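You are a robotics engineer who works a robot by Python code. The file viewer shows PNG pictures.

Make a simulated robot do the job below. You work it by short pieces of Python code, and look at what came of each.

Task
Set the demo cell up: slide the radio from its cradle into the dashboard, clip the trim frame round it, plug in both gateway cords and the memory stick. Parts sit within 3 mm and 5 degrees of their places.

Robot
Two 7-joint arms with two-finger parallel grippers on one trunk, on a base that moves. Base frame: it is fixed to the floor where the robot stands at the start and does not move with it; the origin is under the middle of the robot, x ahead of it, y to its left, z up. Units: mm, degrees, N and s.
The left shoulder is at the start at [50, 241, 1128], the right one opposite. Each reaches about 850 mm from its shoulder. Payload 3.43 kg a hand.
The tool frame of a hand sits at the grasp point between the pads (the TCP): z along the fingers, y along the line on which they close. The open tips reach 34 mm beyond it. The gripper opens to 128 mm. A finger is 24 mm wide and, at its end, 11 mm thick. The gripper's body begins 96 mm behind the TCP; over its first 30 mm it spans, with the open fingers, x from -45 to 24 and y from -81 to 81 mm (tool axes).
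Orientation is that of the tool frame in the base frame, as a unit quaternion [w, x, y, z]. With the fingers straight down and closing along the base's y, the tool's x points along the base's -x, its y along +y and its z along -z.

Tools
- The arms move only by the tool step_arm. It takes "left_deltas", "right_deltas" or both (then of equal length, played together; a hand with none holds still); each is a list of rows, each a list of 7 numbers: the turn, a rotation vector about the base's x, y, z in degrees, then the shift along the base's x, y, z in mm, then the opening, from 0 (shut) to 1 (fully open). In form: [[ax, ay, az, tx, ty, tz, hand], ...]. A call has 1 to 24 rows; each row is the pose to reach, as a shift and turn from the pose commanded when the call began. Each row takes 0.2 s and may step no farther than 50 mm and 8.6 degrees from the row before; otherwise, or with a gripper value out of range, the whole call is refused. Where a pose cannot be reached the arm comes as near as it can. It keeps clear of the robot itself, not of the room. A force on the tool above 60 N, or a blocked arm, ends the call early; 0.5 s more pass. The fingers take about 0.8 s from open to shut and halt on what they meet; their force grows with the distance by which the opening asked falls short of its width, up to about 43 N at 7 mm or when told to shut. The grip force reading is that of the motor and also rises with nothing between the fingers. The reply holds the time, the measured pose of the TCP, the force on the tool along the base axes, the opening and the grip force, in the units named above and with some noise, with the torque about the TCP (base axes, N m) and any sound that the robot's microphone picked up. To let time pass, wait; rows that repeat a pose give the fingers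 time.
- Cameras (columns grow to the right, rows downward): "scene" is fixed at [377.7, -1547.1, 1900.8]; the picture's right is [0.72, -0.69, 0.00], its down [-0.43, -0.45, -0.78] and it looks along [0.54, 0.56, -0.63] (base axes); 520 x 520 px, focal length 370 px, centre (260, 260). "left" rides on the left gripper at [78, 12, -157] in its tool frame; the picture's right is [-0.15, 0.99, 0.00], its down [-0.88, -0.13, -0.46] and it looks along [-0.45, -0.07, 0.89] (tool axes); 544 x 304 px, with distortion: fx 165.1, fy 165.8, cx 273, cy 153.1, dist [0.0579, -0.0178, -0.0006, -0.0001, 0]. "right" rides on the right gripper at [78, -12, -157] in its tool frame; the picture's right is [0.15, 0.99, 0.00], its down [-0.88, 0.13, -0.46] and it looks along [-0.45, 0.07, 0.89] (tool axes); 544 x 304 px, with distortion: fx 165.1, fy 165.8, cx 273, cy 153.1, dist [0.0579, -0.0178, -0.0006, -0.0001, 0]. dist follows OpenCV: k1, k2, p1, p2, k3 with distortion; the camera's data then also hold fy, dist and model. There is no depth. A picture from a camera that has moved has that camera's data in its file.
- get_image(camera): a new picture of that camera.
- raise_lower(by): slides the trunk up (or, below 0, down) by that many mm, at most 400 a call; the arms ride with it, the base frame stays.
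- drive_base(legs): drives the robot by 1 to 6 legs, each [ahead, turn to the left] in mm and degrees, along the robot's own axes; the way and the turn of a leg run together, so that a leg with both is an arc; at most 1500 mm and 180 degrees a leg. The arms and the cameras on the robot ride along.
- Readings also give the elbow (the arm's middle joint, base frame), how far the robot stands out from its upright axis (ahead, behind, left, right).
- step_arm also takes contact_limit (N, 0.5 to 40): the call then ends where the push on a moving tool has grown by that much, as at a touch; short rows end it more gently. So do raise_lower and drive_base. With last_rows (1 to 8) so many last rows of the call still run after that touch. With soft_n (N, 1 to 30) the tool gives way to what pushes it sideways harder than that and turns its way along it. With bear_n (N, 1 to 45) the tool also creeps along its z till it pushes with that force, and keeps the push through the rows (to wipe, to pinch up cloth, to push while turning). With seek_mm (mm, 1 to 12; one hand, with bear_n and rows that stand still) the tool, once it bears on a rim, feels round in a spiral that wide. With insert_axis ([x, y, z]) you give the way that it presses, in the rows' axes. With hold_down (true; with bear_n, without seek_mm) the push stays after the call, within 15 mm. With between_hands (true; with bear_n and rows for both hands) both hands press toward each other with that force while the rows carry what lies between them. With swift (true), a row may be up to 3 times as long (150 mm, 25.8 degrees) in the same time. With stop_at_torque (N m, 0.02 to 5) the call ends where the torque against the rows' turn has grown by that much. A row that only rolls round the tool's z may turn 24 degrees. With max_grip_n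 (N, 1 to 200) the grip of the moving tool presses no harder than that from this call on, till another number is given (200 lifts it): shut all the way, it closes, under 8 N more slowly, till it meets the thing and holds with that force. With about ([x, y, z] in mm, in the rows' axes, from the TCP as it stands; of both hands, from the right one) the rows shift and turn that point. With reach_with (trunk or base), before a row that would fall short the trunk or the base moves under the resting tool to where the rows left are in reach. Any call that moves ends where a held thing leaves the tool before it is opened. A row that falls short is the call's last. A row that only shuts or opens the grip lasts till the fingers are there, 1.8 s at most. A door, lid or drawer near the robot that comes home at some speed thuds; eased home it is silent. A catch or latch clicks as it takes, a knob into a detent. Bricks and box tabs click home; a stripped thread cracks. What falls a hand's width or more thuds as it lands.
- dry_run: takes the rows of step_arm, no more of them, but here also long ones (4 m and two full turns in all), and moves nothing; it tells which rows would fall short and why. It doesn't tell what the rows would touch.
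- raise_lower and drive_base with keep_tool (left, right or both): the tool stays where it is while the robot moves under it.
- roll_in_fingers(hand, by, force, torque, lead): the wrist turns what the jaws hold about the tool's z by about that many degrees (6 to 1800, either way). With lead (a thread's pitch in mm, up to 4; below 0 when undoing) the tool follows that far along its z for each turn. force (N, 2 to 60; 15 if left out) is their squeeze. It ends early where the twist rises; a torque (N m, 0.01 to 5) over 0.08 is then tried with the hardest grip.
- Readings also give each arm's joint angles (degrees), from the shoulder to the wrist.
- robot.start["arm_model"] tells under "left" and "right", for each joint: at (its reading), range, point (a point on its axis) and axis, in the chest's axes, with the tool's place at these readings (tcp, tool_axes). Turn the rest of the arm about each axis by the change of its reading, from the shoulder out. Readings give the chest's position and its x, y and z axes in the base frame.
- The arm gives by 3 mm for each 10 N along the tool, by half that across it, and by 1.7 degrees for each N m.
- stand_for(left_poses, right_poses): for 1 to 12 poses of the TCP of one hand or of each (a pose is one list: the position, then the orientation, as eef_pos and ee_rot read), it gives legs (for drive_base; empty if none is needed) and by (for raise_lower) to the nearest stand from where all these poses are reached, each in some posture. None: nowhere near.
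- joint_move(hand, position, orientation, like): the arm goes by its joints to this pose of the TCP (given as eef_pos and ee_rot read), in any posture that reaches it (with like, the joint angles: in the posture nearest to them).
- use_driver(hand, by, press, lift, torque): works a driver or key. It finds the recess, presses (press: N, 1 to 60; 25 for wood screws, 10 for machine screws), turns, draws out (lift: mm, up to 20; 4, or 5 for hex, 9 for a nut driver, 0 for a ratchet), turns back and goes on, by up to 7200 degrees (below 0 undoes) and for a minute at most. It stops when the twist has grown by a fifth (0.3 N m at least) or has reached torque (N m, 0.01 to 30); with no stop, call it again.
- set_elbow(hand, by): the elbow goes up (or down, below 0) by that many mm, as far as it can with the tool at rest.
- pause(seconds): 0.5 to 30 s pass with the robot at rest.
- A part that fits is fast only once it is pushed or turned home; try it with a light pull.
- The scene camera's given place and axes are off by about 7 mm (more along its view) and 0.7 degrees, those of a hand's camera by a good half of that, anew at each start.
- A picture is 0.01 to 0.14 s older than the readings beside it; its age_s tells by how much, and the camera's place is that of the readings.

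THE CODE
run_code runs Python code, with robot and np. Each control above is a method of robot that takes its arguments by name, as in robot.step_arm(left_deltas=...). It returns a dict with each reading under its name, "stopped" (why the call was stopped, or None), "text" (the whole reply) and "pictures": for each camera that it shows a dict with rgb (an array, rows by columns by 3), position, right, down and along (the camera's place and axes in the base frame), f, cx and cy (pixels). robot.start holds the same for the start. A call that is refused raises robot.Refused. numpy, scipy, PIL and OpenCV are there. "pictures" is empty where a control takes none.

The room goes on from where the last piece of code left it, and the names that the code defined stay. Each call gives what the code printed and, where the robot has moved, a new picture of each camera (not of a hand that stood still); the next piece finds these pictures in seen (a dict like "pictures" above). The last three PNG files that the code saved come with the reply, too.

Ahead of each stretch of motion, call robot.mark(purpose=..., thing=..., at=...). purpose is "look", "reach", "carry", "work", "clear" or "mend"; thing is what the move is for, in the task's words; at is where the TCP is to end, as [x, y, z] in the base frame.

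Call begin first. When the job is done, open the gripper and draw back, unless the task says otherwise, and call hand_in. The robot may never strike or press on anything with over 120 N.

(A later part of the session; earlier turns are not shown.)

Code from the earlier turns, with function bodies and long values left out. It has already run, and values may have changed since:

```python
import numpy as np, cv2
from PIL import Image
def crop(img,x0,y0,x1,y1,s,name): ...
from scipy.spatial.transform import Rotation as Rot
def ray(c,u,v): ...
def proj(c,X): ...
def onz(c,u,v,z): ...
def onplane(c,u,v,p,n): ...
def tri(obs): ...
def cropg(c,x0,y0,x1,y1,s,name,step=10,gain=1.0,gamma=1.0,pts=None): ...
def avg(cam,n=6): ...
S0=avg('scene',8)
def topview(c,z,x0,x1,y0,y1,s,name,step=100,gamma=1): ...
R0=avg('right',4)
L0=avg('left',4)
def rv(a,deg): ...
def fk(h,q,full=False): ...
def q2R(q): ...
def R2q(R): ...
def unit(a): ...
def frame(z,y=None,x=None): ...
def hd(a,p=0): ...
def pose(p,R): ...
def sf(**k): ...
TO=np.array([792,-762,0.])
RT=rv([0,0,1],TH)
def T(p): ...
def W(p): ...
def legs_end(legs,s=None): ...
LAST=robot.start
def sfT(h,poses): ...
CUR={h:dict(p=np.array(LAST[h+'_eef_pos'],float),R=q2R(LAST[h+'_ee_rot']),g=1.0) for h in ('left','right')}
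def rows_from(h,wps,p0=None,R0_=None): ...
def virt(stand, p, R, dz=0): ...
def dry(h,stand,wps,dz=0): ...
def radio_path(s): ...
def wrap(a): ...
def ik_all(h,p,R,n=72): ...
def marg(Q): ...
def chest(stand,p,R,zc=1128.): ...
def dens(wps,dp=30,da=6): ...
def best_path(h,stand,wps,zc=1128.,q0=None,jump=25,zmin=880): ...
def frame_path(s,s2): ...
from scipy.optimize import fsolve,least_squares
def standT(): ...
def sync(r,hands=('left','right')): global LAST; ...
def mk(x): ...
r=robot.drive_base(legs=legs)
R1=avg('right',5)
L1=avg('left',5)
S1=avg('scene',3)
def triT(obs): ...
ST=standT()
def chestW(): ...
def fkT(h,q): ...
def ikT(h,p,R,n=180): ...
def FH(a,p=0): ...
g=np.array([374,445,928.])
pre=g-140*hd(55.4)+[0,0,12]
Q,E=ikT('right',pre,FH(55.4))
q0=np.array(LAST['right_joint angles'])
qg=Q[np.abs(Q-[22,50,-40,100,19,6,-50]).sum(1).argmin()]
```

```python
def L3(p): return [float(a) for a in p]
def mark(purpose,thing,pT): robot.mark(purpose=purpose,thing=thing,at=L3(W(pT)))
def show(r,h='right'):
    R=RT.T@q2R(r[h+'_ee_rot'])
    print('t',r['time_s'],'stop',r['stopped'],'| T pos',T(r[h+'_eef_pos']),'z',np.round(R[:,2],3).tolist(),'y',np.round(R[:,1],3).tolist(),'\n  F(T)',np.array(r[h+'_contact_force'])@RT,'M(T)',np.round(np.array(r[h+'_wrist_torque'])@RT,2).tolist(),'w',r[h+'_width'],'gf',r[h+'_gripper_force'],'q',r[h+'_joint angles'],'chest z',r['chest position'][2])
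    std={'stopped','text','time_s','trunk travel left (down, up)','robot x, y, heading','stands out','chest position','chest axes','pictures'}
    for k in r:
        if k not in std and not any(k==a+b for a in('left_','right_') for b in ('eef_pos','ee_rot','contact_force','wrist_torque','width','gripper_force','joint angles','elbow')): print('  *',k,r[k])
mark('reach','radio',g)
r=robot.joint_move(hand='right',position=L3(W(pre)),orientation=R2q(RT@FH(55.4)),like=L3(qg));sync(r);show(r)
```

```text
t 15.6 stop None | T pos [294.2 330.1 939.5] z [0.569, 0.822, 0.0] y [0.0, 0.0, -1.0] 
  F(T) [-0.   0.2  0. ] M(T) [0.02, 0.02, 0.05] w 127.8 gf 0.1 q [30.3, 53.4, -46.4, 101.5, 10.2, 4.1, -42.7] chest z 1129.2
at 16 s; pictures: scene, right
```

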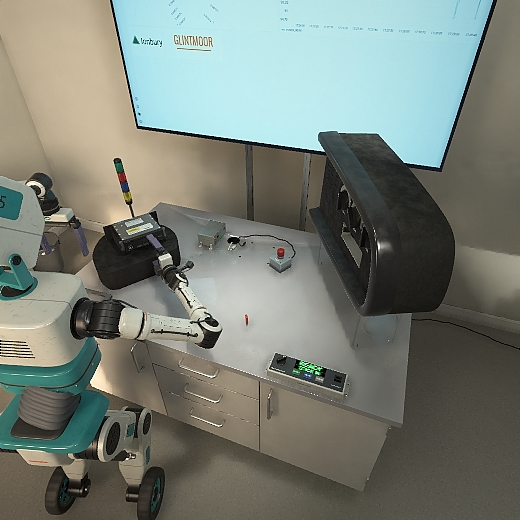

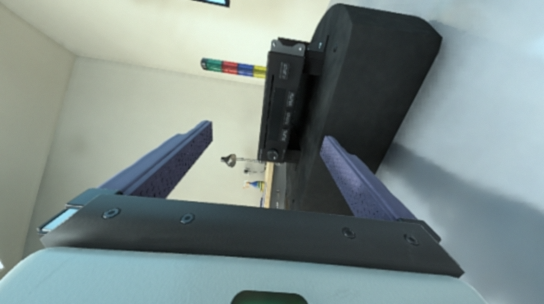

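```python
R2=avg('right',8);S2=avg('scene',4)
def projT(c,X):
    X=np.atleast_2d(np.array(X,float));return proj(c,X@RT.T+TO)
def rect(c,o,ex,ey,x0,x1,y0,y1,s,name=None,step=10,gamma=1.,gain=1.,lines=(),grid=False):
    # ortho view of plane through o (cabinet axes); ex to the right, ey up
    Wd=int((x1-x0)*s);H=int((y1-y0)*s)
    X,Y=np.meshgrid(x0+(np.arange(Wd)+.5)/s,y1-(np.arange(H)+.5)/s)
    Pp=np.array(o,float)+X.reshape(-1,1)*np.array(ex,float)+Y.reshape(-1,1)*np.array(ey,float)
    uv=projT(c,Pp).reshape(H,Wd,2).astype(np.float32)
    a=cv2.remap(c.get('f32',c['rgb']).astype(np.float32),uv[...,0],uv[...,1],cv2.INTER_CUBIC)
    a=np.ascontiguousarray((255*np.clip(a*gain/255.,0,1)**gamma).astype(np.uint8))
    for x in range(int(np.floor(x0/step)+1)*step,int(x1),step):
        k=int((x-x0)*s);cv2.line(a,(k,0),(k,8),(255,255,0));cv2.line(a,(k,H-8),(k,H),(255,255,0));cv2.putText(a,str(x),(k-12,20),0,.36,(255,255,0))
        if grid:
            for y in range(int(np.floor(y0/step)+1)*step,int(y1),step): cv2.circle(a,(k,int((y1-y)*s)),1,(255,255,0),-1)
    for y in range(int(np.floor(y0/step)+1)*step,int(y1),step):
        k=int((y1-y)*s);cv2.line(a,(0,k),(8,k),(255,255,0));cv2.line(a,(Wd-8,k),(Wd,k),(255,255,0));cv2.putText(a,str(y),(10,k+4),0,.36,(255,255,0))
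    for l in lines:
        cv2.polylines(a,[np.array([[(x-x0)*s,(y1-y)*s] for x,y in l]).round().astype(np.int32)],False,(255,0,255),1)
    if name: Image.fromarray(a).save(name)
    return a
UP=np.array([0,0,1.])
rect(R2,g,hd(55.4-90),UP,-130,130,-100,50,5,'a.png',gamma=.55,grid=True)
cropg(R2,240,0,350,180,6,'b.png',gamma=.55)
cropg(S2,100,200,230,340,7,'c.png',gamma=.7)
```

```text
at 16 s; pictures: a.png, b.png, c.png
```

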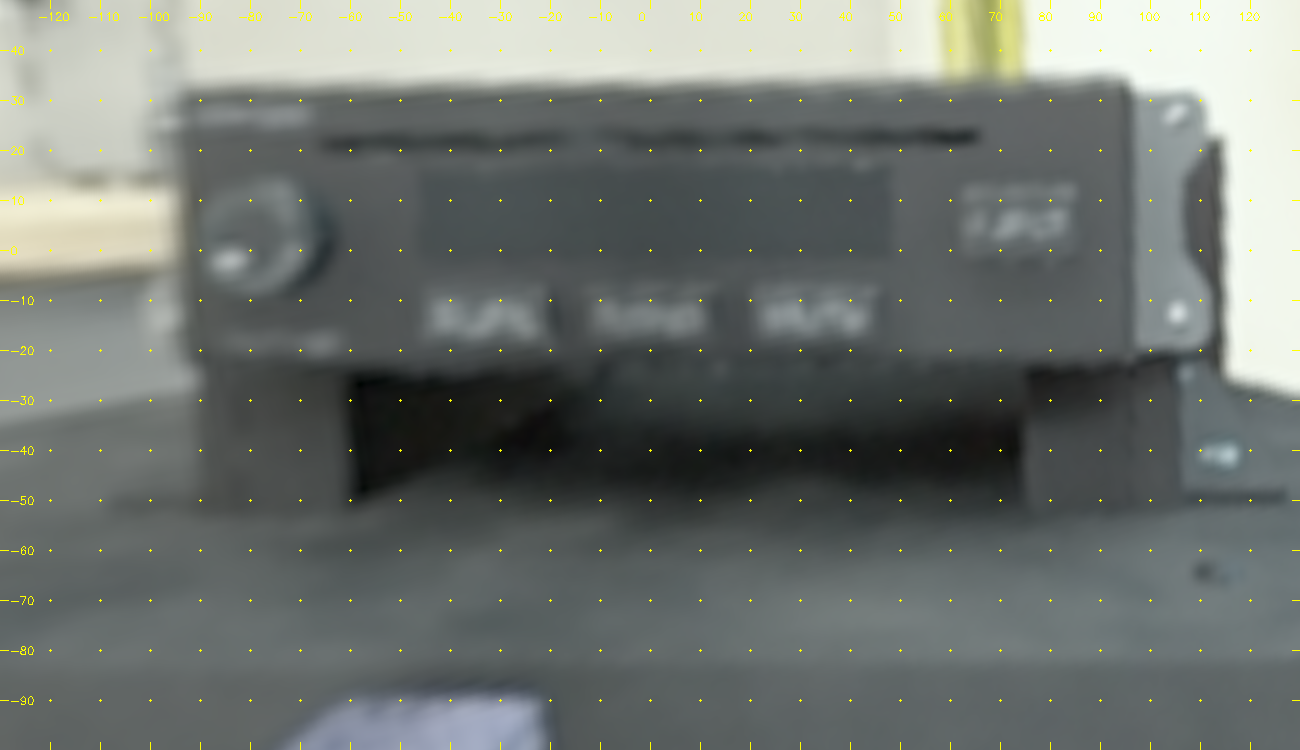

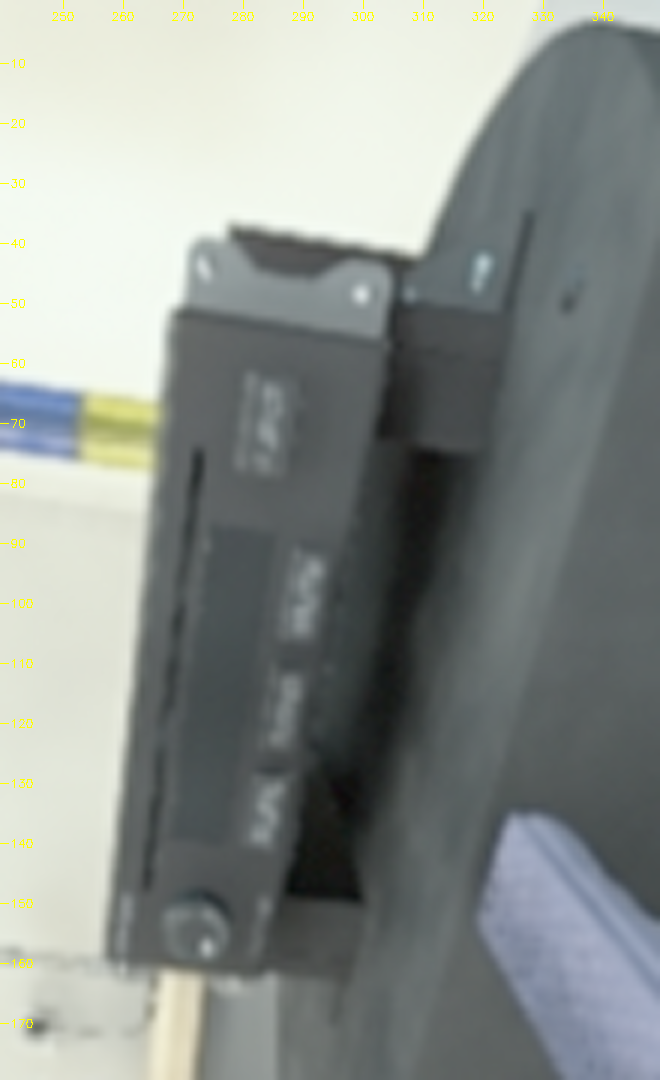

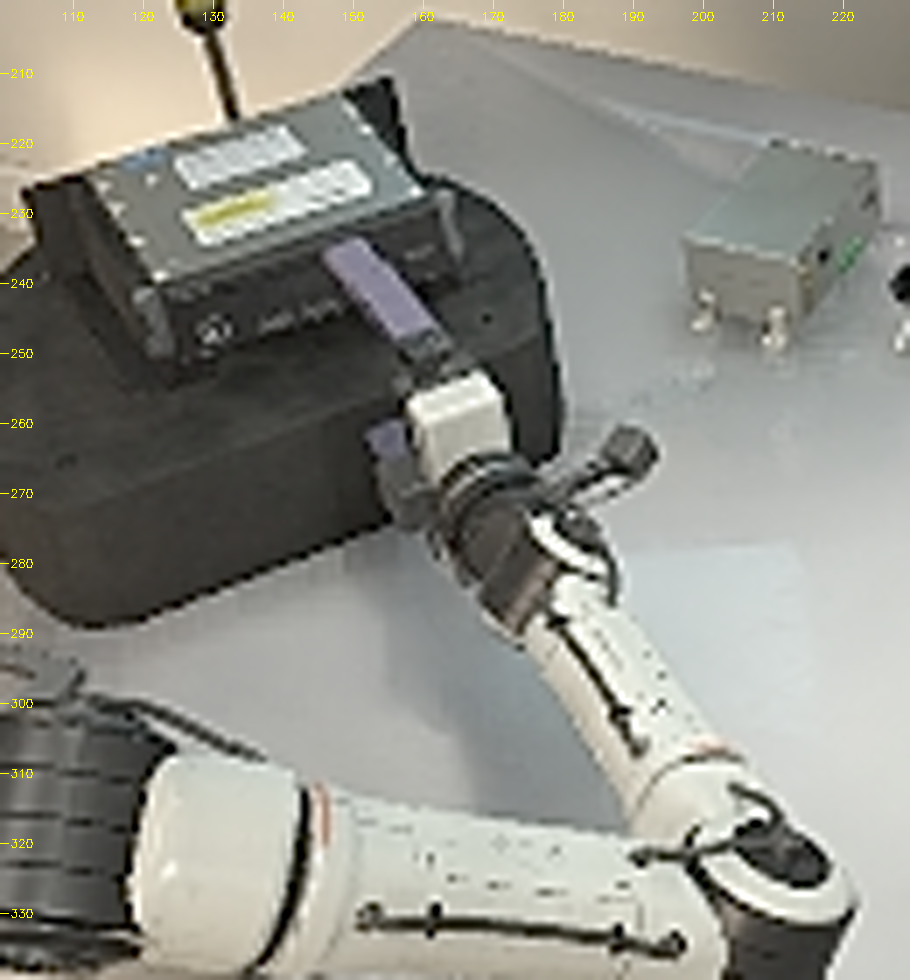

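```python
def mount(c,r,h='right'):
    R=q2R(r[h+'_ee_rot']);return R.T@(c['position']-r[h+'_eef_pos']),R.T@np.stack([c['right'],c['down'],c['along']],1)
rs=[robot.get_image(camera='right') for i in range(6)]
print(rs[0].keys())
for x in rs:
    c=x['pictures']['right'];print(c['position'],np.round(c['along'],4).tolist(),x.get('right_eef_pos'),x.get('right_ee_rot'))
mp,mR=mount(R2,r);print(mp,np.round(mR,4).tolist())
mp0,mR0=mount(R0,robot.start);print(mp0,np.round(mR0,4).tolist())
ct=dict(R2);ct.update(position=np.array([78,-12,-157.]),right=mR[:,0],down=mR[:,1],along=mR[:,2])
pts=np.array([[x,y,z] for x in(-12,12) for y in (-64,64) for z in (34,0,-40)])
uv=proj(ct,pts);print(np.c_[pts,uv])
cropg(R1,140,105,230,205,10,'a.png',pts=uv)
cropg(R0,305,125,405,225,10,'b.png',pts=uv)
```

```text
dict_keys(['stopped', 'text', 'taken', 'pictures'])
[ 964.7 -504.8  951.6] [-0.3029, 0.9507, -0.0665] None None
[ 964.7 -504.8  951.6] [-0.3029, 0.9507, -0.0665] None None
[ 964.7 -504.8  951.6] [-0.3029, 0.9507, -0.0665] None None
[ 964.7 -504.8  951.6] [-0.3029, 0.9507, -0.0665] None None
[ 964.7 -504.8  951.6] [-0.3029, 0.9507, -0.0665] None None
[ 964.7 -504.8  951.6] [-0.3029, 0.9507, -0.0665] None None
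[  75.8  -12.1 -157.6] [[0.147, -0.8813, -0.4492], [0.9891, 0.1311, 0.0665], [0.0003, -0.4541, 0.891]]
[  78.9  -10.2 -156.6] [[0.1471, -0.88, -0.4515], [0.9891, 0.1303, 0.0681], [-0.0011, -0.4566, 0.8897]]
[[-12.  -64.   34.  221.2 141.6]
 [-12.  -64.    0.  212.2 154.2]
 [-12.  -64.  -40.  196.5 176.1]
 [-12.   64.   34.  320.7 155.1]
 [-12.   64.    0.  328.6 169.3]
 [-12.   64.  -40.  342.2 193.6]
 [ 12.  -64.   34.  221.3 123. ]
 [ 12.  -64.    0.  211.8 133. ]
 [ 12.  -64.  -40.  194.7 150.8]
 [ 12.   64.   34.  326.1 137.9]
 [ 12.   64.    0.  335.4 150.1]
 [ 12.   64.  -40.  351.8 171.2]]
at 16 s; pictures: a.png, b.png
```

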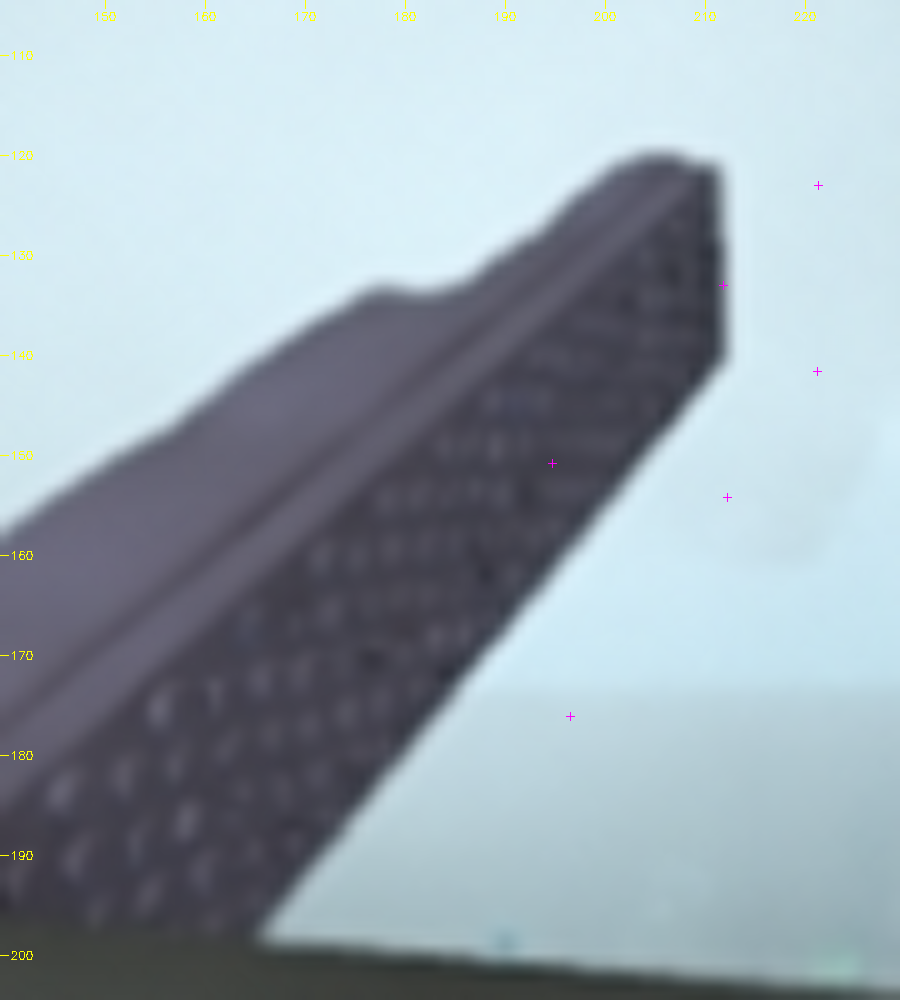

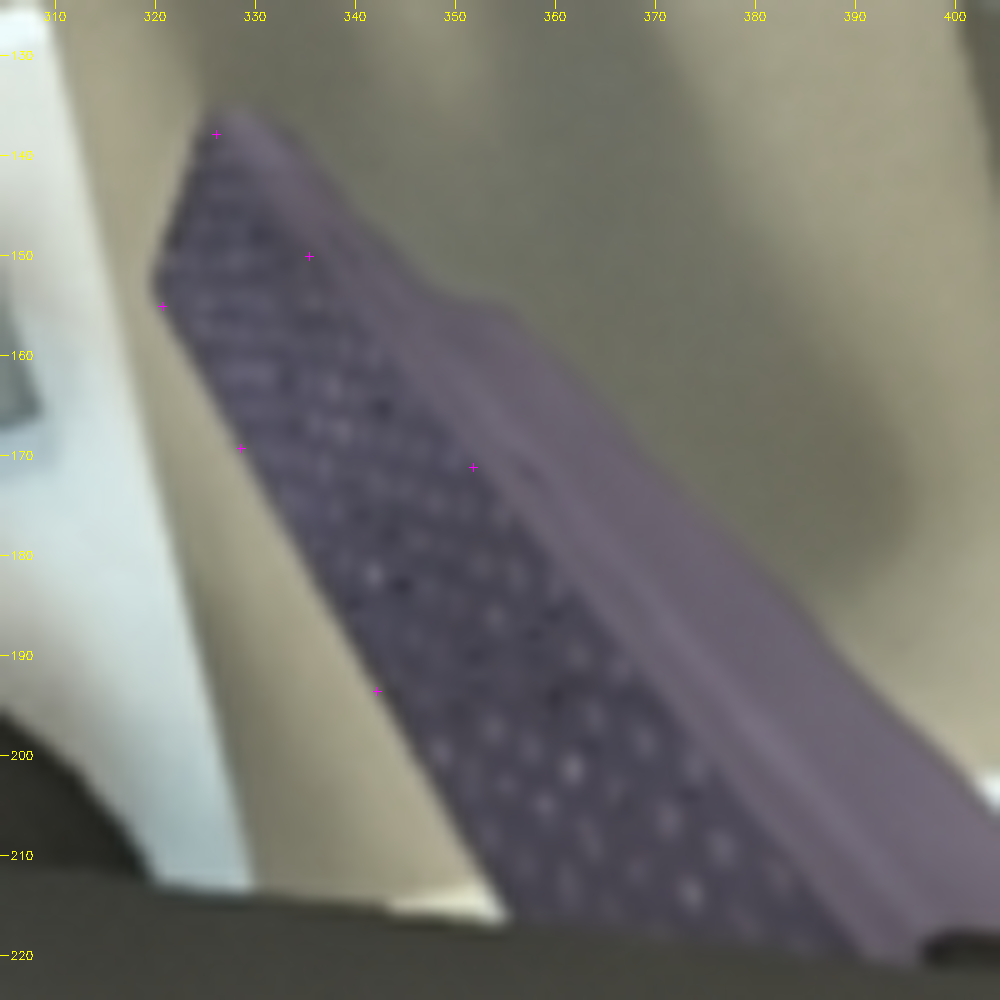

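```python
cropg(L1,195,125,245,175,16,'a.png',step=5)
cropg(L0,310,110,360,160,16,'b.png',step=5)
cropg(S0,100,145,150,225,12,'c.png',step=5)
c=r['pictures'].get('right') if r['pictures'] else None
print(seen['right']['position'],r['right_eef_pos'],W(pre))
c0,Rc=chestW();p,R=fk('right',r['right_joint angles']);print(Rc@p+c0)
print(mount(R1,dict(right_eef_pos=[788.0, -528.1, 1140.5],right_ee_rot=[0.001, -0.358, 0.934, -0.001]))[0])
print(mount(L1,dict(left_eef_pos=[597.6, -326.9, 1132.0],left_ee_rot=[0.001, -0.36, 0.933, -0.001]),'left')[0],mount(L0,robot.start,'left')[0])
```

```text
[ 964.7 -504.8  951.6] [914.7, -337.2, 939.5] [ 915.1 -337.4  940. ]
[ 916.  -336.9  941.5]
[  79.1  -12.6 -156.3]
[  77.4   11.7 -156.3] [  76.9   11.9 -155.8]
at 16 s; pictures: a.png, b.png, c.png
```

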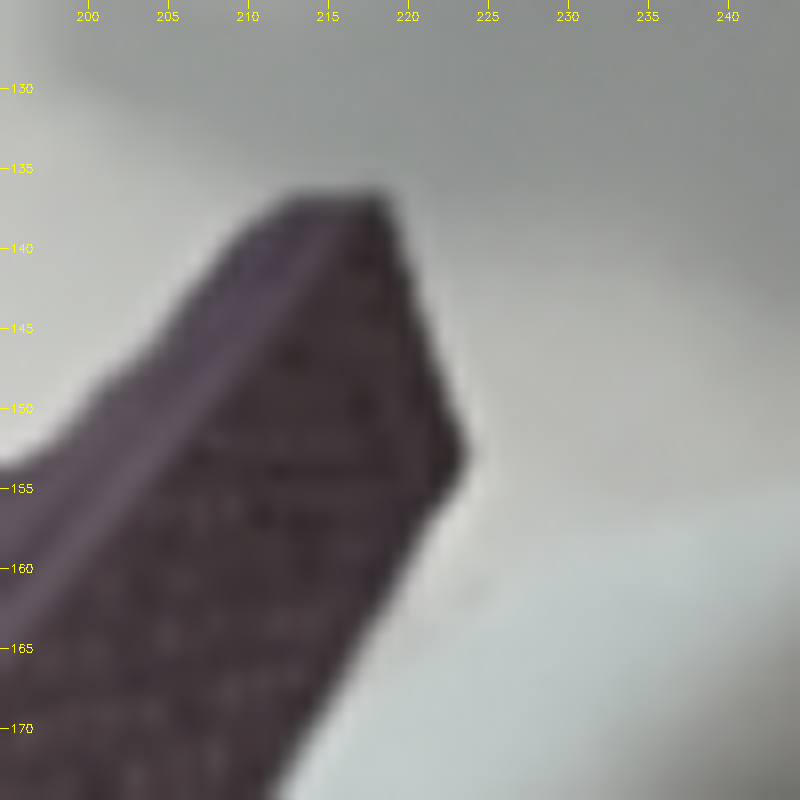

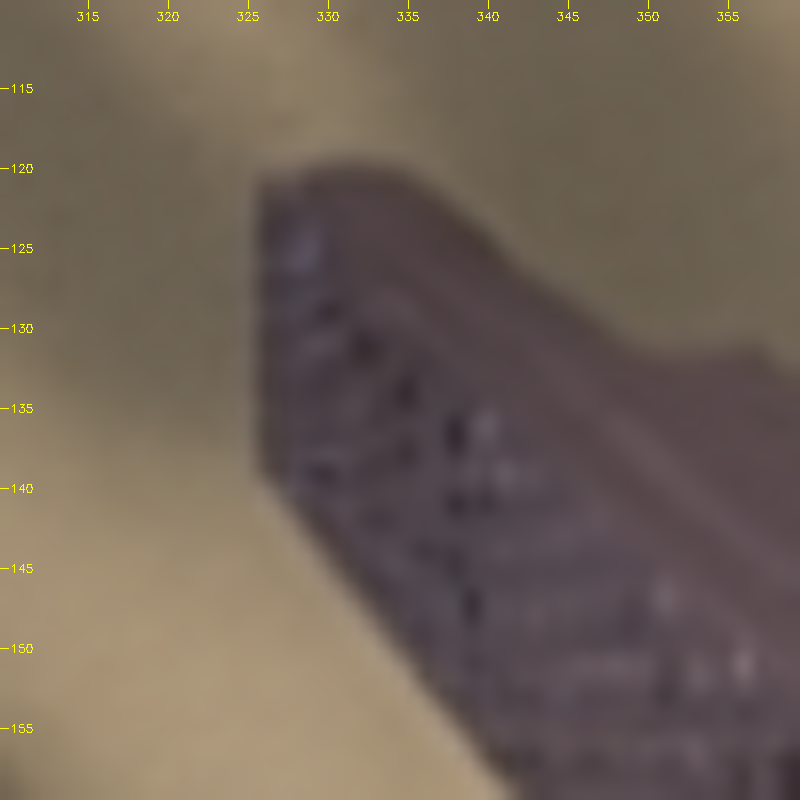

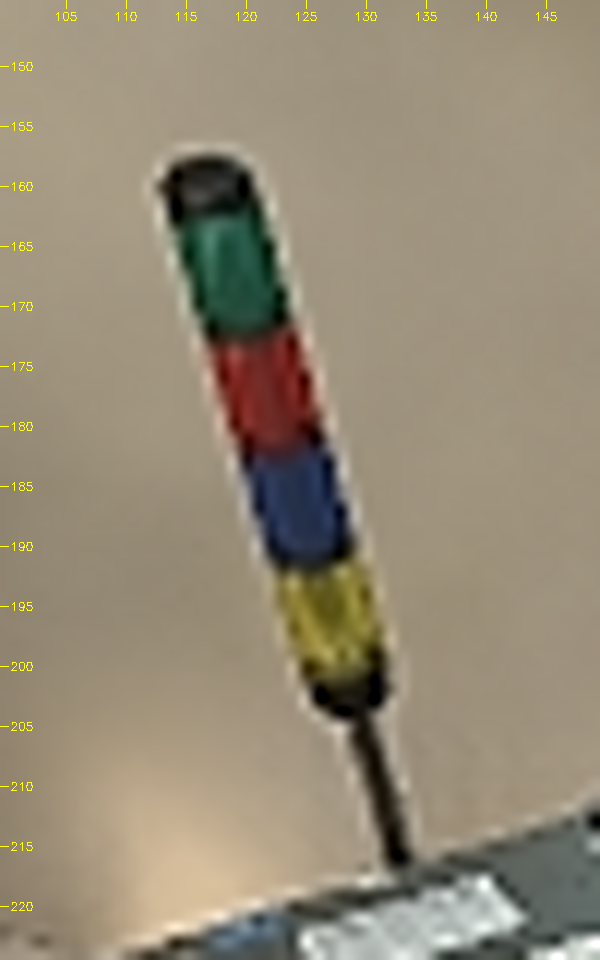

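```python
for i in range(3):
    x=robot.pause(seconds=0.5);c=robot.get_image(camera='right')['pictures']['right']
    print(x['time_s'],x['right_eef_pos'],x['right_ee_rot'],c['position'],np.round(c['along'],4).tolist(),x['robot x, y, heading'],x['chest position'],x['right_joint angles'],x['right_width'])
```

```text
16.1 [915.1, -337.5, 939.3] [0.705, -0.705, 0.057, -0.057] [ 965.  -505.2  951.4] [-0.3024, 0.9509, -0.0665] [358.2, -607.5, 42.3] [356.4, -609.3, 1129.2] [30.3, 53.4, -46.4, 101.5, 10.2, 4.1, -42.7] 127.8
16.6 [915.1, -337.6, 939.4] [0.705, -0.705, 0.057, -0.057] [ 965.  -505.2  951.4] [-0.3023, 0.9509, -0.0666] [358.2, -607.5, 42.3] [356.4, -609.3, 1129.2] [30.3, 53.4, -46.4, 101.5, 10.2, 4.1, -42.7] 127.8
17.1 [915.1, -337.6, 939.4] [0.705, -0.705, 0.057, -0.057] [ 965.  -505.2  951.4] [-0.3022, 0.9509, -0.0666] [358.2, -607.5, 42.3] [356.4, -609.3, 1129.2] [30.3, 53.4, -46.4, 101.5, 10.2, 4.1, -42.7] 127.8
at 17 s; pictures: scene
```

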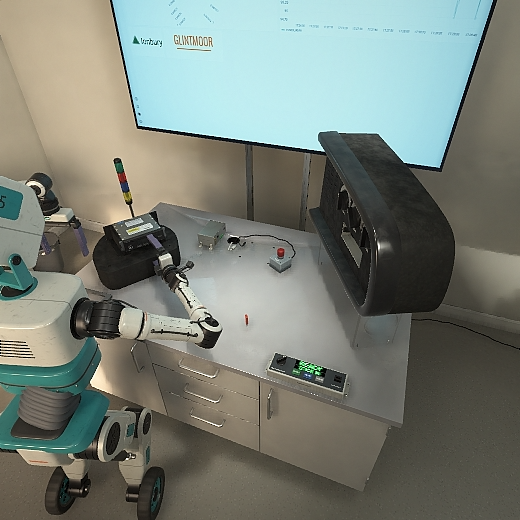

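```python
def orth(M):
    u,s,v=np.linalg.svd(M);return u@v
MR={'right':orth((mR+mR0)/2)};MP={'right':np.array([78,-12,-157.]),'left':np.array([78,12,-157.])}
MR['left']=np.diag([1,-1,1])@MR['right']@np.diag([-1,1,1])
V={'S0':('scene',S0),'R0':('right',R0),'R1':('right',R1),'R2':('right',R2),'L0':('left',L0),'L1':('left',L1)}
CAL={k:np.zeros(6) for k in ('scene','left','right')}
def fix(c,d):
    M=orth(np.stack([c['right'],c['down'],c['along']],1));o=dict(c);o['position']=c['position']+M@d[:3]
    M=M@Rot.from_rotvec(d[3:],degrees=True).as_matrix();o['right'],o['down'],o['along']=M.T;return o
def toolcam(h,d=None,c=None):
    o=dict(c if c is not None else (R0 if h=='right' else L0));o.update(position=MP[h],right=MR[h][:,0],down=MR[h][:,1],along=MR[h][:,2]);return fix(o,CAL[h] if d is None else d)
def C(n): return fix(V[n][1],CAL[V[n][0]])
def tcp_of(n):
    h,c=V[n];R=orth(np.stack([c['right'],c['down'],c['along']],1))@MR[h].T
    return T(c['position']-R@MP[h]),RT.T@R
FO=[('right',127.8,1,-1,211.5,120.8),('right',127.8,-1,-1,212.3,140.5),('right',127.8,1,1,324.7,135.5),('right',127.8,-1,1,319.6,152.6),
    ('left',127.6,1,-1,218.8,136.1),('left',127.6,-1,-1,223.9,153),('left',127.6,1,1,325.4,120.4),('left',127.6,-1,1,325.4,139.2)]
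OB={'corner':[('S0',41,304.5),('R0',309,126.5),('L0',237.5,131.5),('R1',432,133),('L1',361.5,103)],
'f1':[('S0',55.5,297),('R0',302,145),('L0',237,149.5),('R1',413,143.3),('L1',345.3,119)],
'f2':[('S0',69,284),('R0',308.5,166),('L0',253,167),('R1',396,163.7)],
'f3':[('S0',112,295.5),('R0',252,184),('L0',209,196.5),('L1',269.7,138.5)],
'f4':[('S0',99,308.5),('R0',241.5,165),('R1',354.3,118.3),('L1',272.7,111)],
'pedc':[('S0',179.5,264.5),('R1',262,188),('L1',222,197)],
'stick':[('S0',246,315.7),('R1',130.7,78)],
'knob':[('S0',130,246.7),('R1',320.2,207.7),('R2',272,155)],
'ps1':[('S0',109,265),('L1',282,174.3)],'ps2':[('S0',169,244.9),('R2',334.3,49)],
'rTL':[('S0',123.2,241),('R2',257.3,159.5)],'rTR':[('S0',161.5,228),('R2',268.3,50.7)],
}
def BA(sig=0.6):
    names=list(OB);X0=np.array([tri([(C(v),a,b) for v,a,b in OB[n]])[0] for n in names])
    def res(x):
        d={'scene':x[:6],'left':x[6:12],'right':x[12:18]};fg=x[18:21];X=x[21:].reshape(-1,3)
        cams={n:fix(c,d[k]) for n,(k,c) in V.items()};tc={h:toolcam(h,d[h]) for h in ('left','right')}
        o=[d['scene']/[5,5,9,.5,.5,.5],d['left']/[3,3,5,.3,.3,.3],d['right']/[3,3,5,.3,.3,.3],fg/[.5,.7,1.]]
        for h,w,sx,sy,u,v in FO: o.append((proj(tc[h],[sx*(12+fg[0]),sy*(w/2+fg[1]),34+fg[2]])-[u,v])/.3)
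        for n,Xn in zip(names,X):
            for v,a,b in OB[n]: o.append((proj(cams[v],Xn)-[a,b])/sig)
        return np.concatenate(o)
    s=least_squares(res,np.r_[CAL['scene'],CAL['left'],CAL['right'],0,0,0,X0.ravel()],loss='soft_l1',f_scale=2)
    CAL['scene'],CAL['left'],CAL['right']=s.x[:6],s.x[6:12],s.x[12:18]
    sd=np.sqrt(np.diag(np.linalg.pinv(s.jac.T@s.jac)))
    for i,k in enumerate(('scene','left','right')): print(k,np.round(CAL[k],2).tolist(),np.round(sd[6*i:6*i+6],2).tolist())
    print('finger',s.x[18:21],'res',s.fun[21:21+2*len(FO)]*.3)
    global PT;PT={}
    for n,Xn in zip(names,s.x[21:].reshape(-1,3)):
        PT[n]=T(Xn);print(n,T(Xn),[(v,np.round(proj(C(v),Xn)-[a,b],1).tolist()) for v,a,b in OB[n]])
BA()
```

```text
scene [2.59, -1.01, -3.84, -0.05, -0.11, 0.13] [4.78, 4.66, 6.94, 0.19, 0.17, 0.23]
left [0.4, 2.77, 2.57, 0.16, 0.04, 0.04] [0.7, 0.86, 1.92, 0.18, 0.16, 0.13]
right [5.42, 0.06, 12.35, -0.32, 0.01, 0.9] [0.63, 0.85, 1.83, 0.18, 0.15, 0.13]
finger [-0.4  0.6 -0.1] res [ 0.   0.1  0.  -0.2  0.1 -0.2 -0.1  0.4 -0.2 -0.1  0.1 -0.   0.   0.3
  0.  -0.1]
corner [ -2.8 750.5 756.1] [('S0', [-0.6, -0.1]), ('R0', [0.1, 0.8]), ('L0', [-0.2, -0.4]), ('R1', [-0.3, -0.1]), ('L1', [-0.0, -0.1])]
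f1 [ 48.1 712.3 767.8] [('S0', [-0.2, -0.1]), ('R0', [0.0, 0.3]), ('L0', [0.5, 0.2]), ('R1', [0.2, -0.2]), ('L1', [-0.4, -0.4])]
f2 [133.3 715.5 770.9] [('S0', [-0.2, -0.3]), ('R0', [-0.0, -0.4]), ('L0', [-0.1, 0.1]), ('R1', [-0.2, 0.2])]
f3 [146.4 486.9 768.6] [('S0', [0.5, -0.9]), ('R0', [-0.5, -0.2]), ('L0', [0.1, -0.2]), ('L1', [0.4, -0.3])]
f4 [ 55.6 483.1 769.3] [('S0', [0.3, 0.4]), ('R0', [-0.1, 0.2]), ('R1', [0.3, 0.1]), ('L1', [0.1, 0.0])]
pedc [440.1 325.3 755.8] [('S0', [-0.0, 0.5]), ('R1', [0.1, 0.0]), ('L1', [-0.1, 0.4])]
stick [ 200.9 -125.3  813.8] [('S0', [0.2, -0.3]), ('R1', [0.2, -0.2])]
knob [304.8 464.5 926.6] [('S0', [0.7, -0.2]), ('R1', [0.3, 0.0]), ('R2', [0.1, 0.1])]
ps1 [221.5 535.5 863.5] [('S0', [-0.1, 0.2]), ('L1', [-0.1, 0.2])]
ps2 [439.8 363.9 867. ] [('S0', [-0.1, 0.1]), ('R2', [-0.0, -0.0])]
rTL [296.5 491.2 952.9] [('S0', [-0.1, 0.5]), ('R2', [-0.1, -0.2])]
rTR [445.2 391.2 952.7] [('S0', [-0.1, 0.0]), ('R2', [-0.0, -0.0])]
at 17 s; pictures: none, as the robot has not moved
```

```python
g=(PT['rTL']+PT['rTR'])/2-[0,0,26];AR=55.6
rect(C('R2'),g,hd(AR-90),UP,-130,130,-100,50,5,'a.png',gamma=.55,grid=True)
rect(C('S0'),g+[0,0,26],hd(AR-90),hd(AR),-130,130,-60,190,4,'b.png',gamma=.55,grid=True)
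rect(C('R2'),[g[0],g[1],865],hd(AR-90),hd(AR),-150,150,-100,100,4,'c.png',gamma=.55,grid=True)
print(g,tcp_of('R2'))
```

```text
[370.9 441.2 926.8] (array([292.3, 330.8, 939.7]), array([[ 0.8,  0. ,  0.6],
       [-0.6,  0. ,  0.8],
       [-0. , -1. ,  0. ]]))
at 17 s; pictures: a.png, b.png, c.png
```

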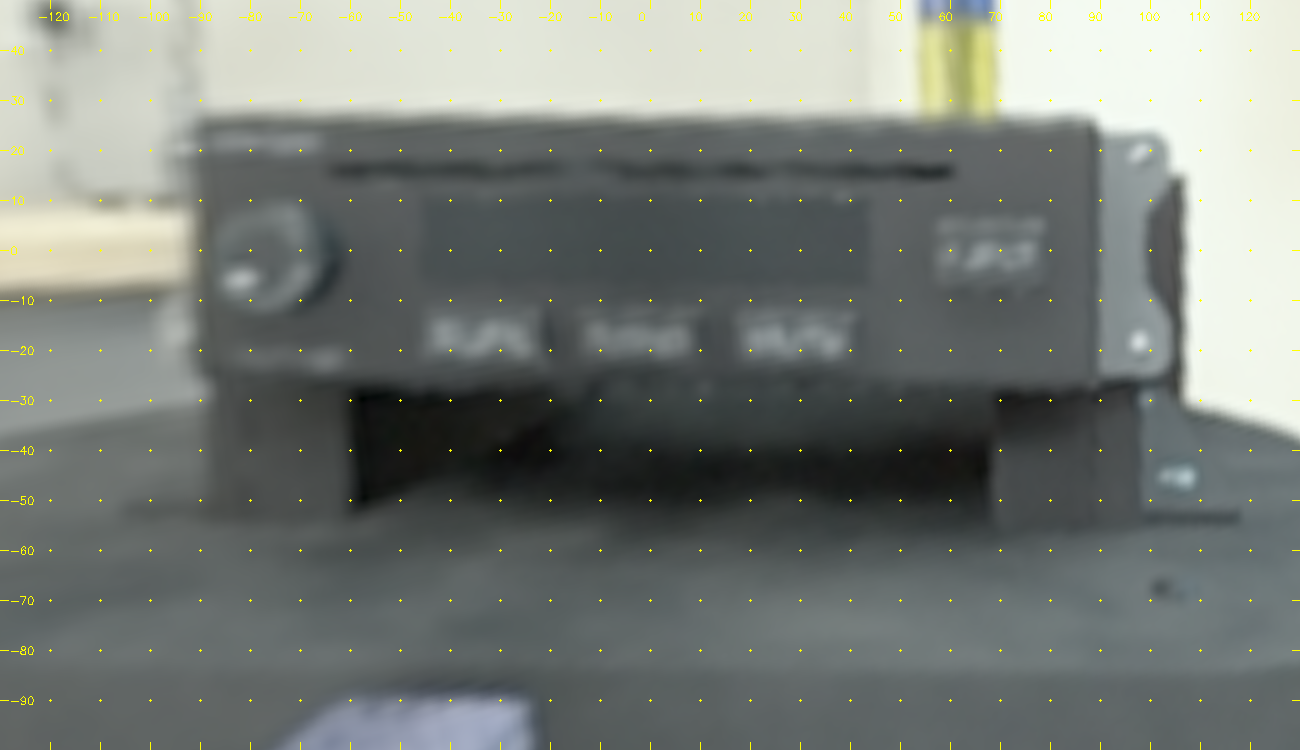

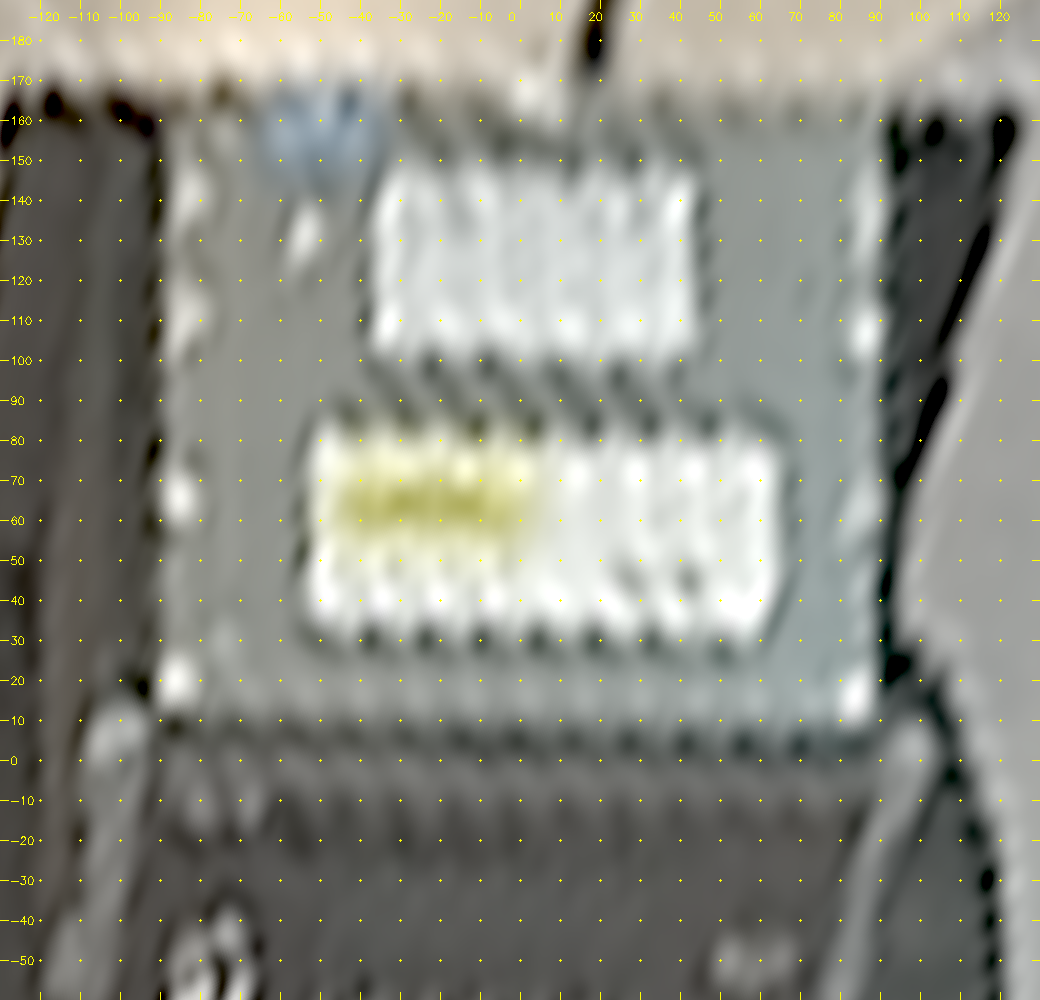

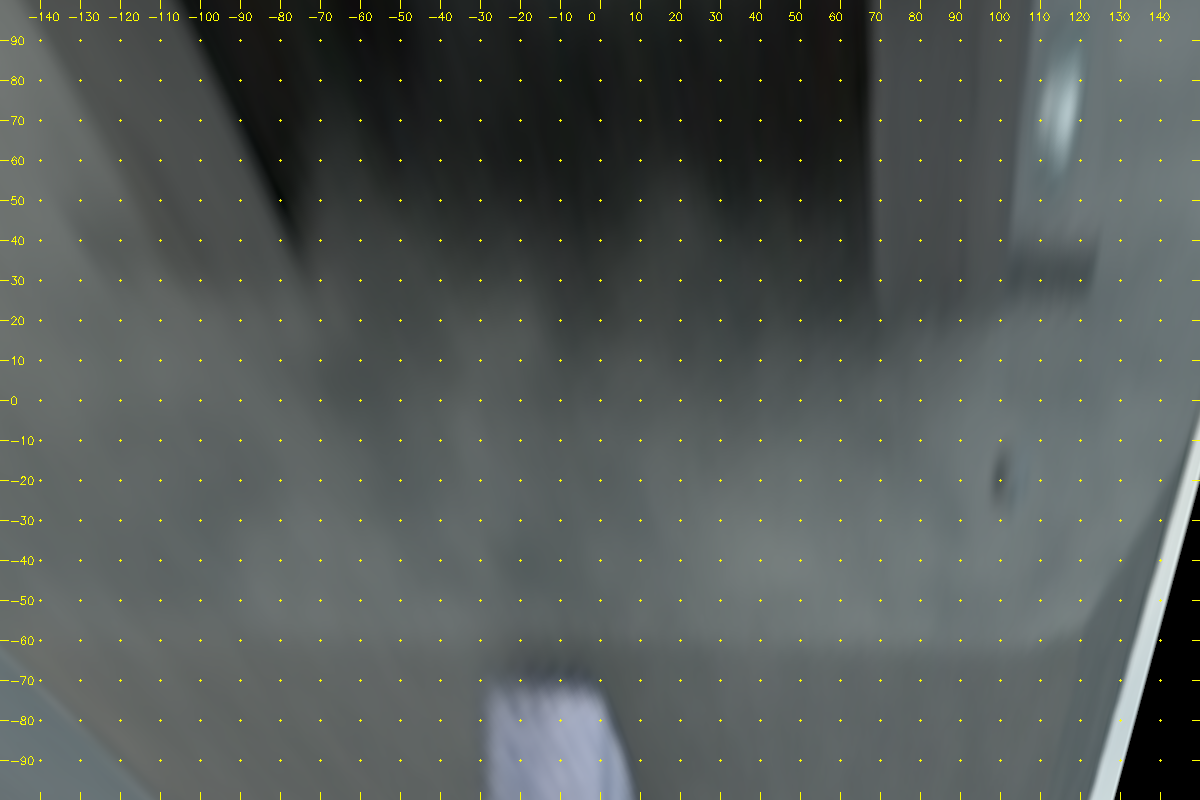

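```python
CUR['right'].update(p=W(pre),R=RT@FH(55.4),g=1.0)
def cur(h='right'): return T(CUR[h]['p']),RT.T@CUR[h]['R']
def plan(h,wps,dp=30,da=7,ease=True):
    p,R=cur(h);K=[(p,R,CUR[h]['g']*128)]
    for w in wps: K.append((np.array(w[0],float),K[-1][1] if w[1] is None else w[1],K[-1][2] if len(w)<3 or w[2] is None else w[2]))
    seg=[max(np.linalg.norm(b[0]-a[0])/dp,np.linalg.norm(Rot.from_matrix(b[1]@a[1].T).as_rotvec(degrees=True))/da,1e-3) for a,b in zip(K[:-1],K[1:])]
    cs=np.r_[0,np.cumsum(seg)];tot=cs[-1]
    if ease and tot>1.2:
        n=int(np.ceil(tot+1));w=np.ones(n);w[0]=w[-1]=.5
    else:
        n=int(np.ceil(tot));w=np.ones(n)
    out=[]
    for s in np.cumsum(w)/w.sum()*tot:
        i=min(np.searchsorted(cs,s-1e-9)-1,len(seg)-1);i=max(i,0);t=min(1,(s-cs[i])/seg[i]);a,b=K[i],K[i+1]
        out.append((W(a[0]+(b[0]-a[0])*t),RT@Rot.from_rotvec(Rot.from_matrix(b[1]@a[1].T).as_rotvec()*t).as_matrix()@a[1],np.clip((a[2]+(b[2]-a[2])*t)/128,0,1)))
    return out
def go(wps,h='right',dp=30,da=7,ease=True,hold=0,quiet=False,**kw):
    global LAST
    pl=plan(h,wps,dp,da,ease);pl+=[pl[-1]]*hold
    nch=int(np.ceil(len(pl)/24));sz=int(np.ceil(len(pl)/nch))
    for i in range(0,len(pl),sz):
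        ch=pl[i:i+sz];r=robot.step_arm(**{h+'_deltas':rows_from(h,ch)},**kw);LAST=r
        CUR[h]['g']=float(ch[-1][2])
        if r['stopped'] or any(k in kw for k in ('soft_n','bear_n')) or np.linalg.norm(np.array(r[h+'_eef_pos'])-ch[-1][0])>20:
            sync(r,(h,))
            if r['stopped']: break
        else: CUR[h].update(p=ch[-1][0],R=ch[-1][1])
    if not quiet: show(r,h)
    return r
def chk(wps,h='right',dp=45,da=8):
    pl=plan(h,wps,dp,da,False)
    if len(pl)>24: pl=[pl[i] for i in np.unique(np.linspace(0,len(pl)-1,24).round().astype(int))]
    print(robot.dry_run(**{h+'_deltas':rows_from(h,pl)})['text'])
def snap(n,h='right',k=6):
    V[n]=(h,avg(h,k))
    if h!='scene':
        p,R=tcp_of(n);print(n,'cam-implied TCP',p,'off',p-T(LAST[h+'_eef_pos']),'rot',np.round(Rot.from_matrix(R@(RT.T@q2R(LAST[h+'_ee_rot'])).T).as_rotvec(degrees=True),2).tolist())
    return C(n)
off=np.array([-2.,0.6,0.1])
mark('reach','radio',g+15*hd(AR))
r=go([(g-off-105*hd(AR)+[0,0,10],FH(AR),72),(g-off-50*hd(AR),FH(AR),72)],dp=15)
snap('R3')
rect(C('R3'),g,hd(AR-90),UP,-130,130,-80,60,5,'a.png',gamma=.55,grid=True)
uv=proj(toolcam('right'),[[x*11.6,y*(r['right_width']/2+.6),34] for x in(1,-1) for y in (-1,1)]);print(uv)
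cropg(C('R3'),220,105,330,205,9,'b.png',gamma=.55,step=5,pts=uv)
```

```text
t 18.9 stop None | T pos [344.8 399.4 927. ] z [0.562, 0.827, 0.004] y [0.002, 0.004, -1.0] 
  F(T) [ 0.8  1.  -0.4] M(T) [-0.01, 0.0, 0.04] w 72.0 gf 0.1 q [43.6, 40.0, -56.5, 84.6, 8.0, 5.5, -41.7] chest z 1129.2
  * right joints allow a turn about the tool's z of [270.0, -200.0]
R3 cam-implied TCP [343.6 399.9 928.1] off [-1.2  0.5  1.1] rot [0.02, 0.08, -0.06]
[[237.2 124.3]
 [301.1 132.4]
 [236.5 143.1]
 [297.1 150.3]]
at 19 s; pictures: scene, right, a.png, b.png
```

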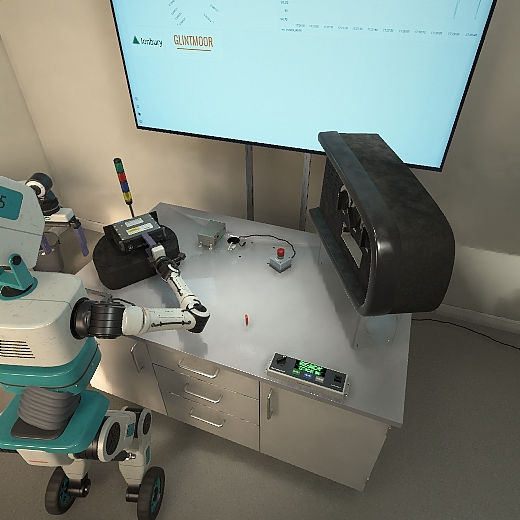

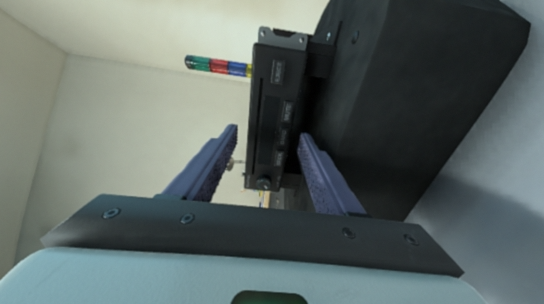

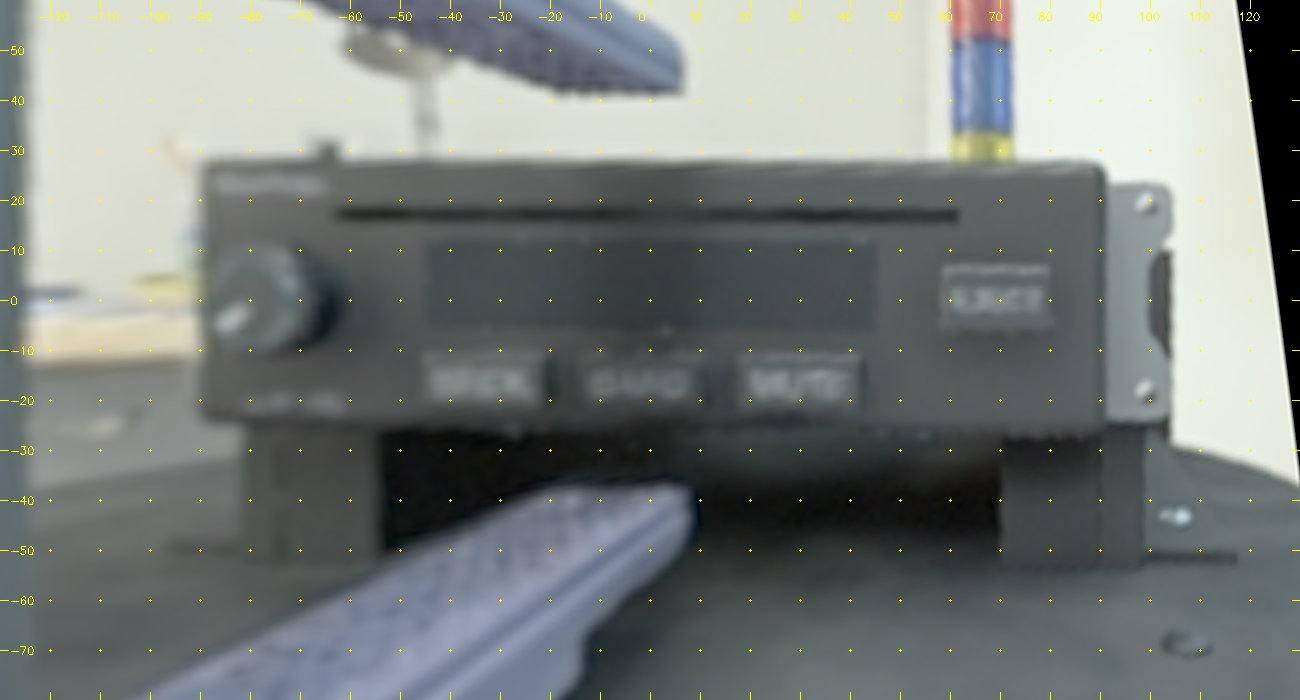

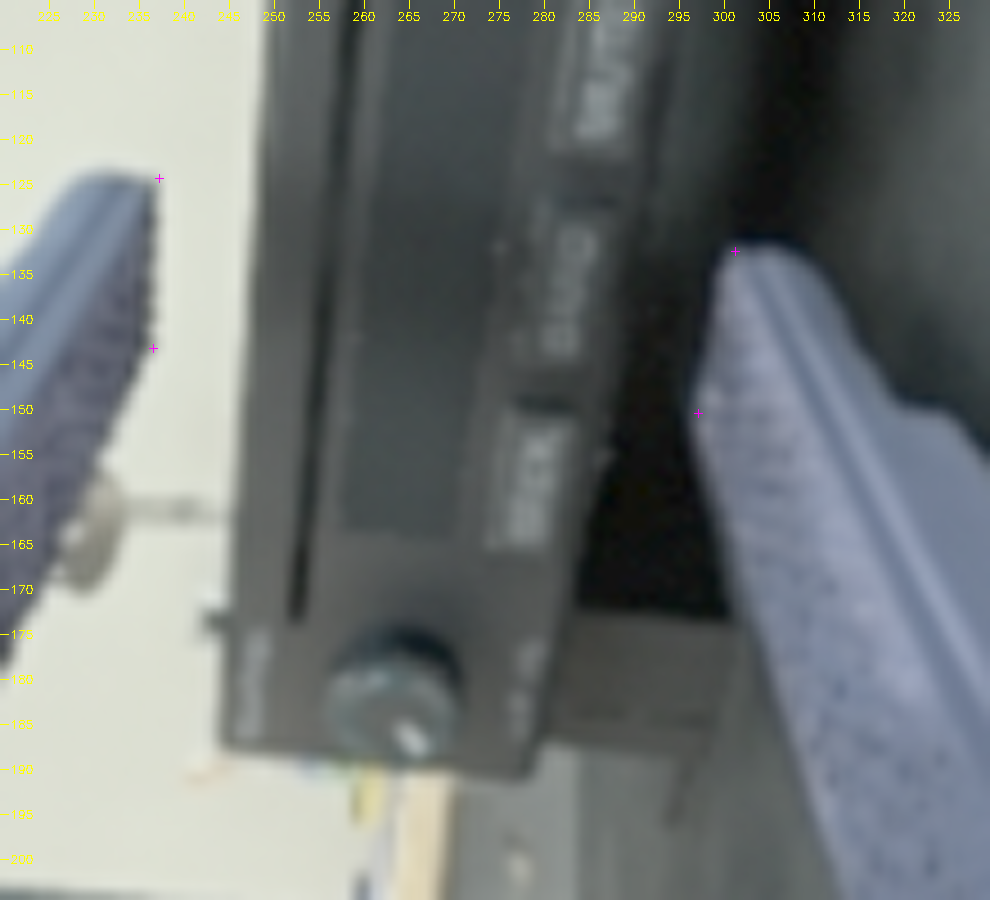

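```python
gp=g-off+12*hd(AR)+[0,0,0.2]
r=go([(gp,FH(AR),72)],dp=15)
r=go([(gp,None,0)],hold=1)
snap('R4')
p,R=tcp_of('R4')
rect(C('R4'),g-3*hd(AR),hd(AR-90),UP,-130,130,-80,60,5,'a.png',gamma=.55,grid=True)
```

```text
t 20.5 stop None | T pos [378.3 448.6 925.4] z [0.563, 0.826, 0.003] y [0.0, 0.003, -1.0] 
  F(T) [-0.1  0.   0.2] M(T) [-0.0, -0.01, -0.03] w 72.0 gf 0.0 q [51.4, 30.0, -61.3, 70.6, 7.2, 7.6, -40.5] chest z 1129.2
  * right joints allow a turn about the tool's z of [260.0, -190.0]
t 21.5 stop None | T pos [378.4 448.7 925.6] z [0.562, 0.827, 0.0] y [0.0, 0.0, -1.0] 
  F(T) [0.5 2.  0.1] M(T) [0.42, 0.36, 0.05] w 54.7 gf 42.0 q [51.7, 30.1, -61.6, 70.5, 7.3, 7.5, -40.2] chest z 1129.2
  * left_mean force [0.17, 0.18, 0.06]
  * right_mean force [0.1, -0.06, 0.44]
  * right joints allow a turn about the tool's z of [260.0, -190.0]
R4 cam-implied TCP [379.1 450.6 927.9] off [0.7 1.8 2.3] rot [0.04, 0.05, -0.05]
at 21 s; pictures: scene, right, a.png
```

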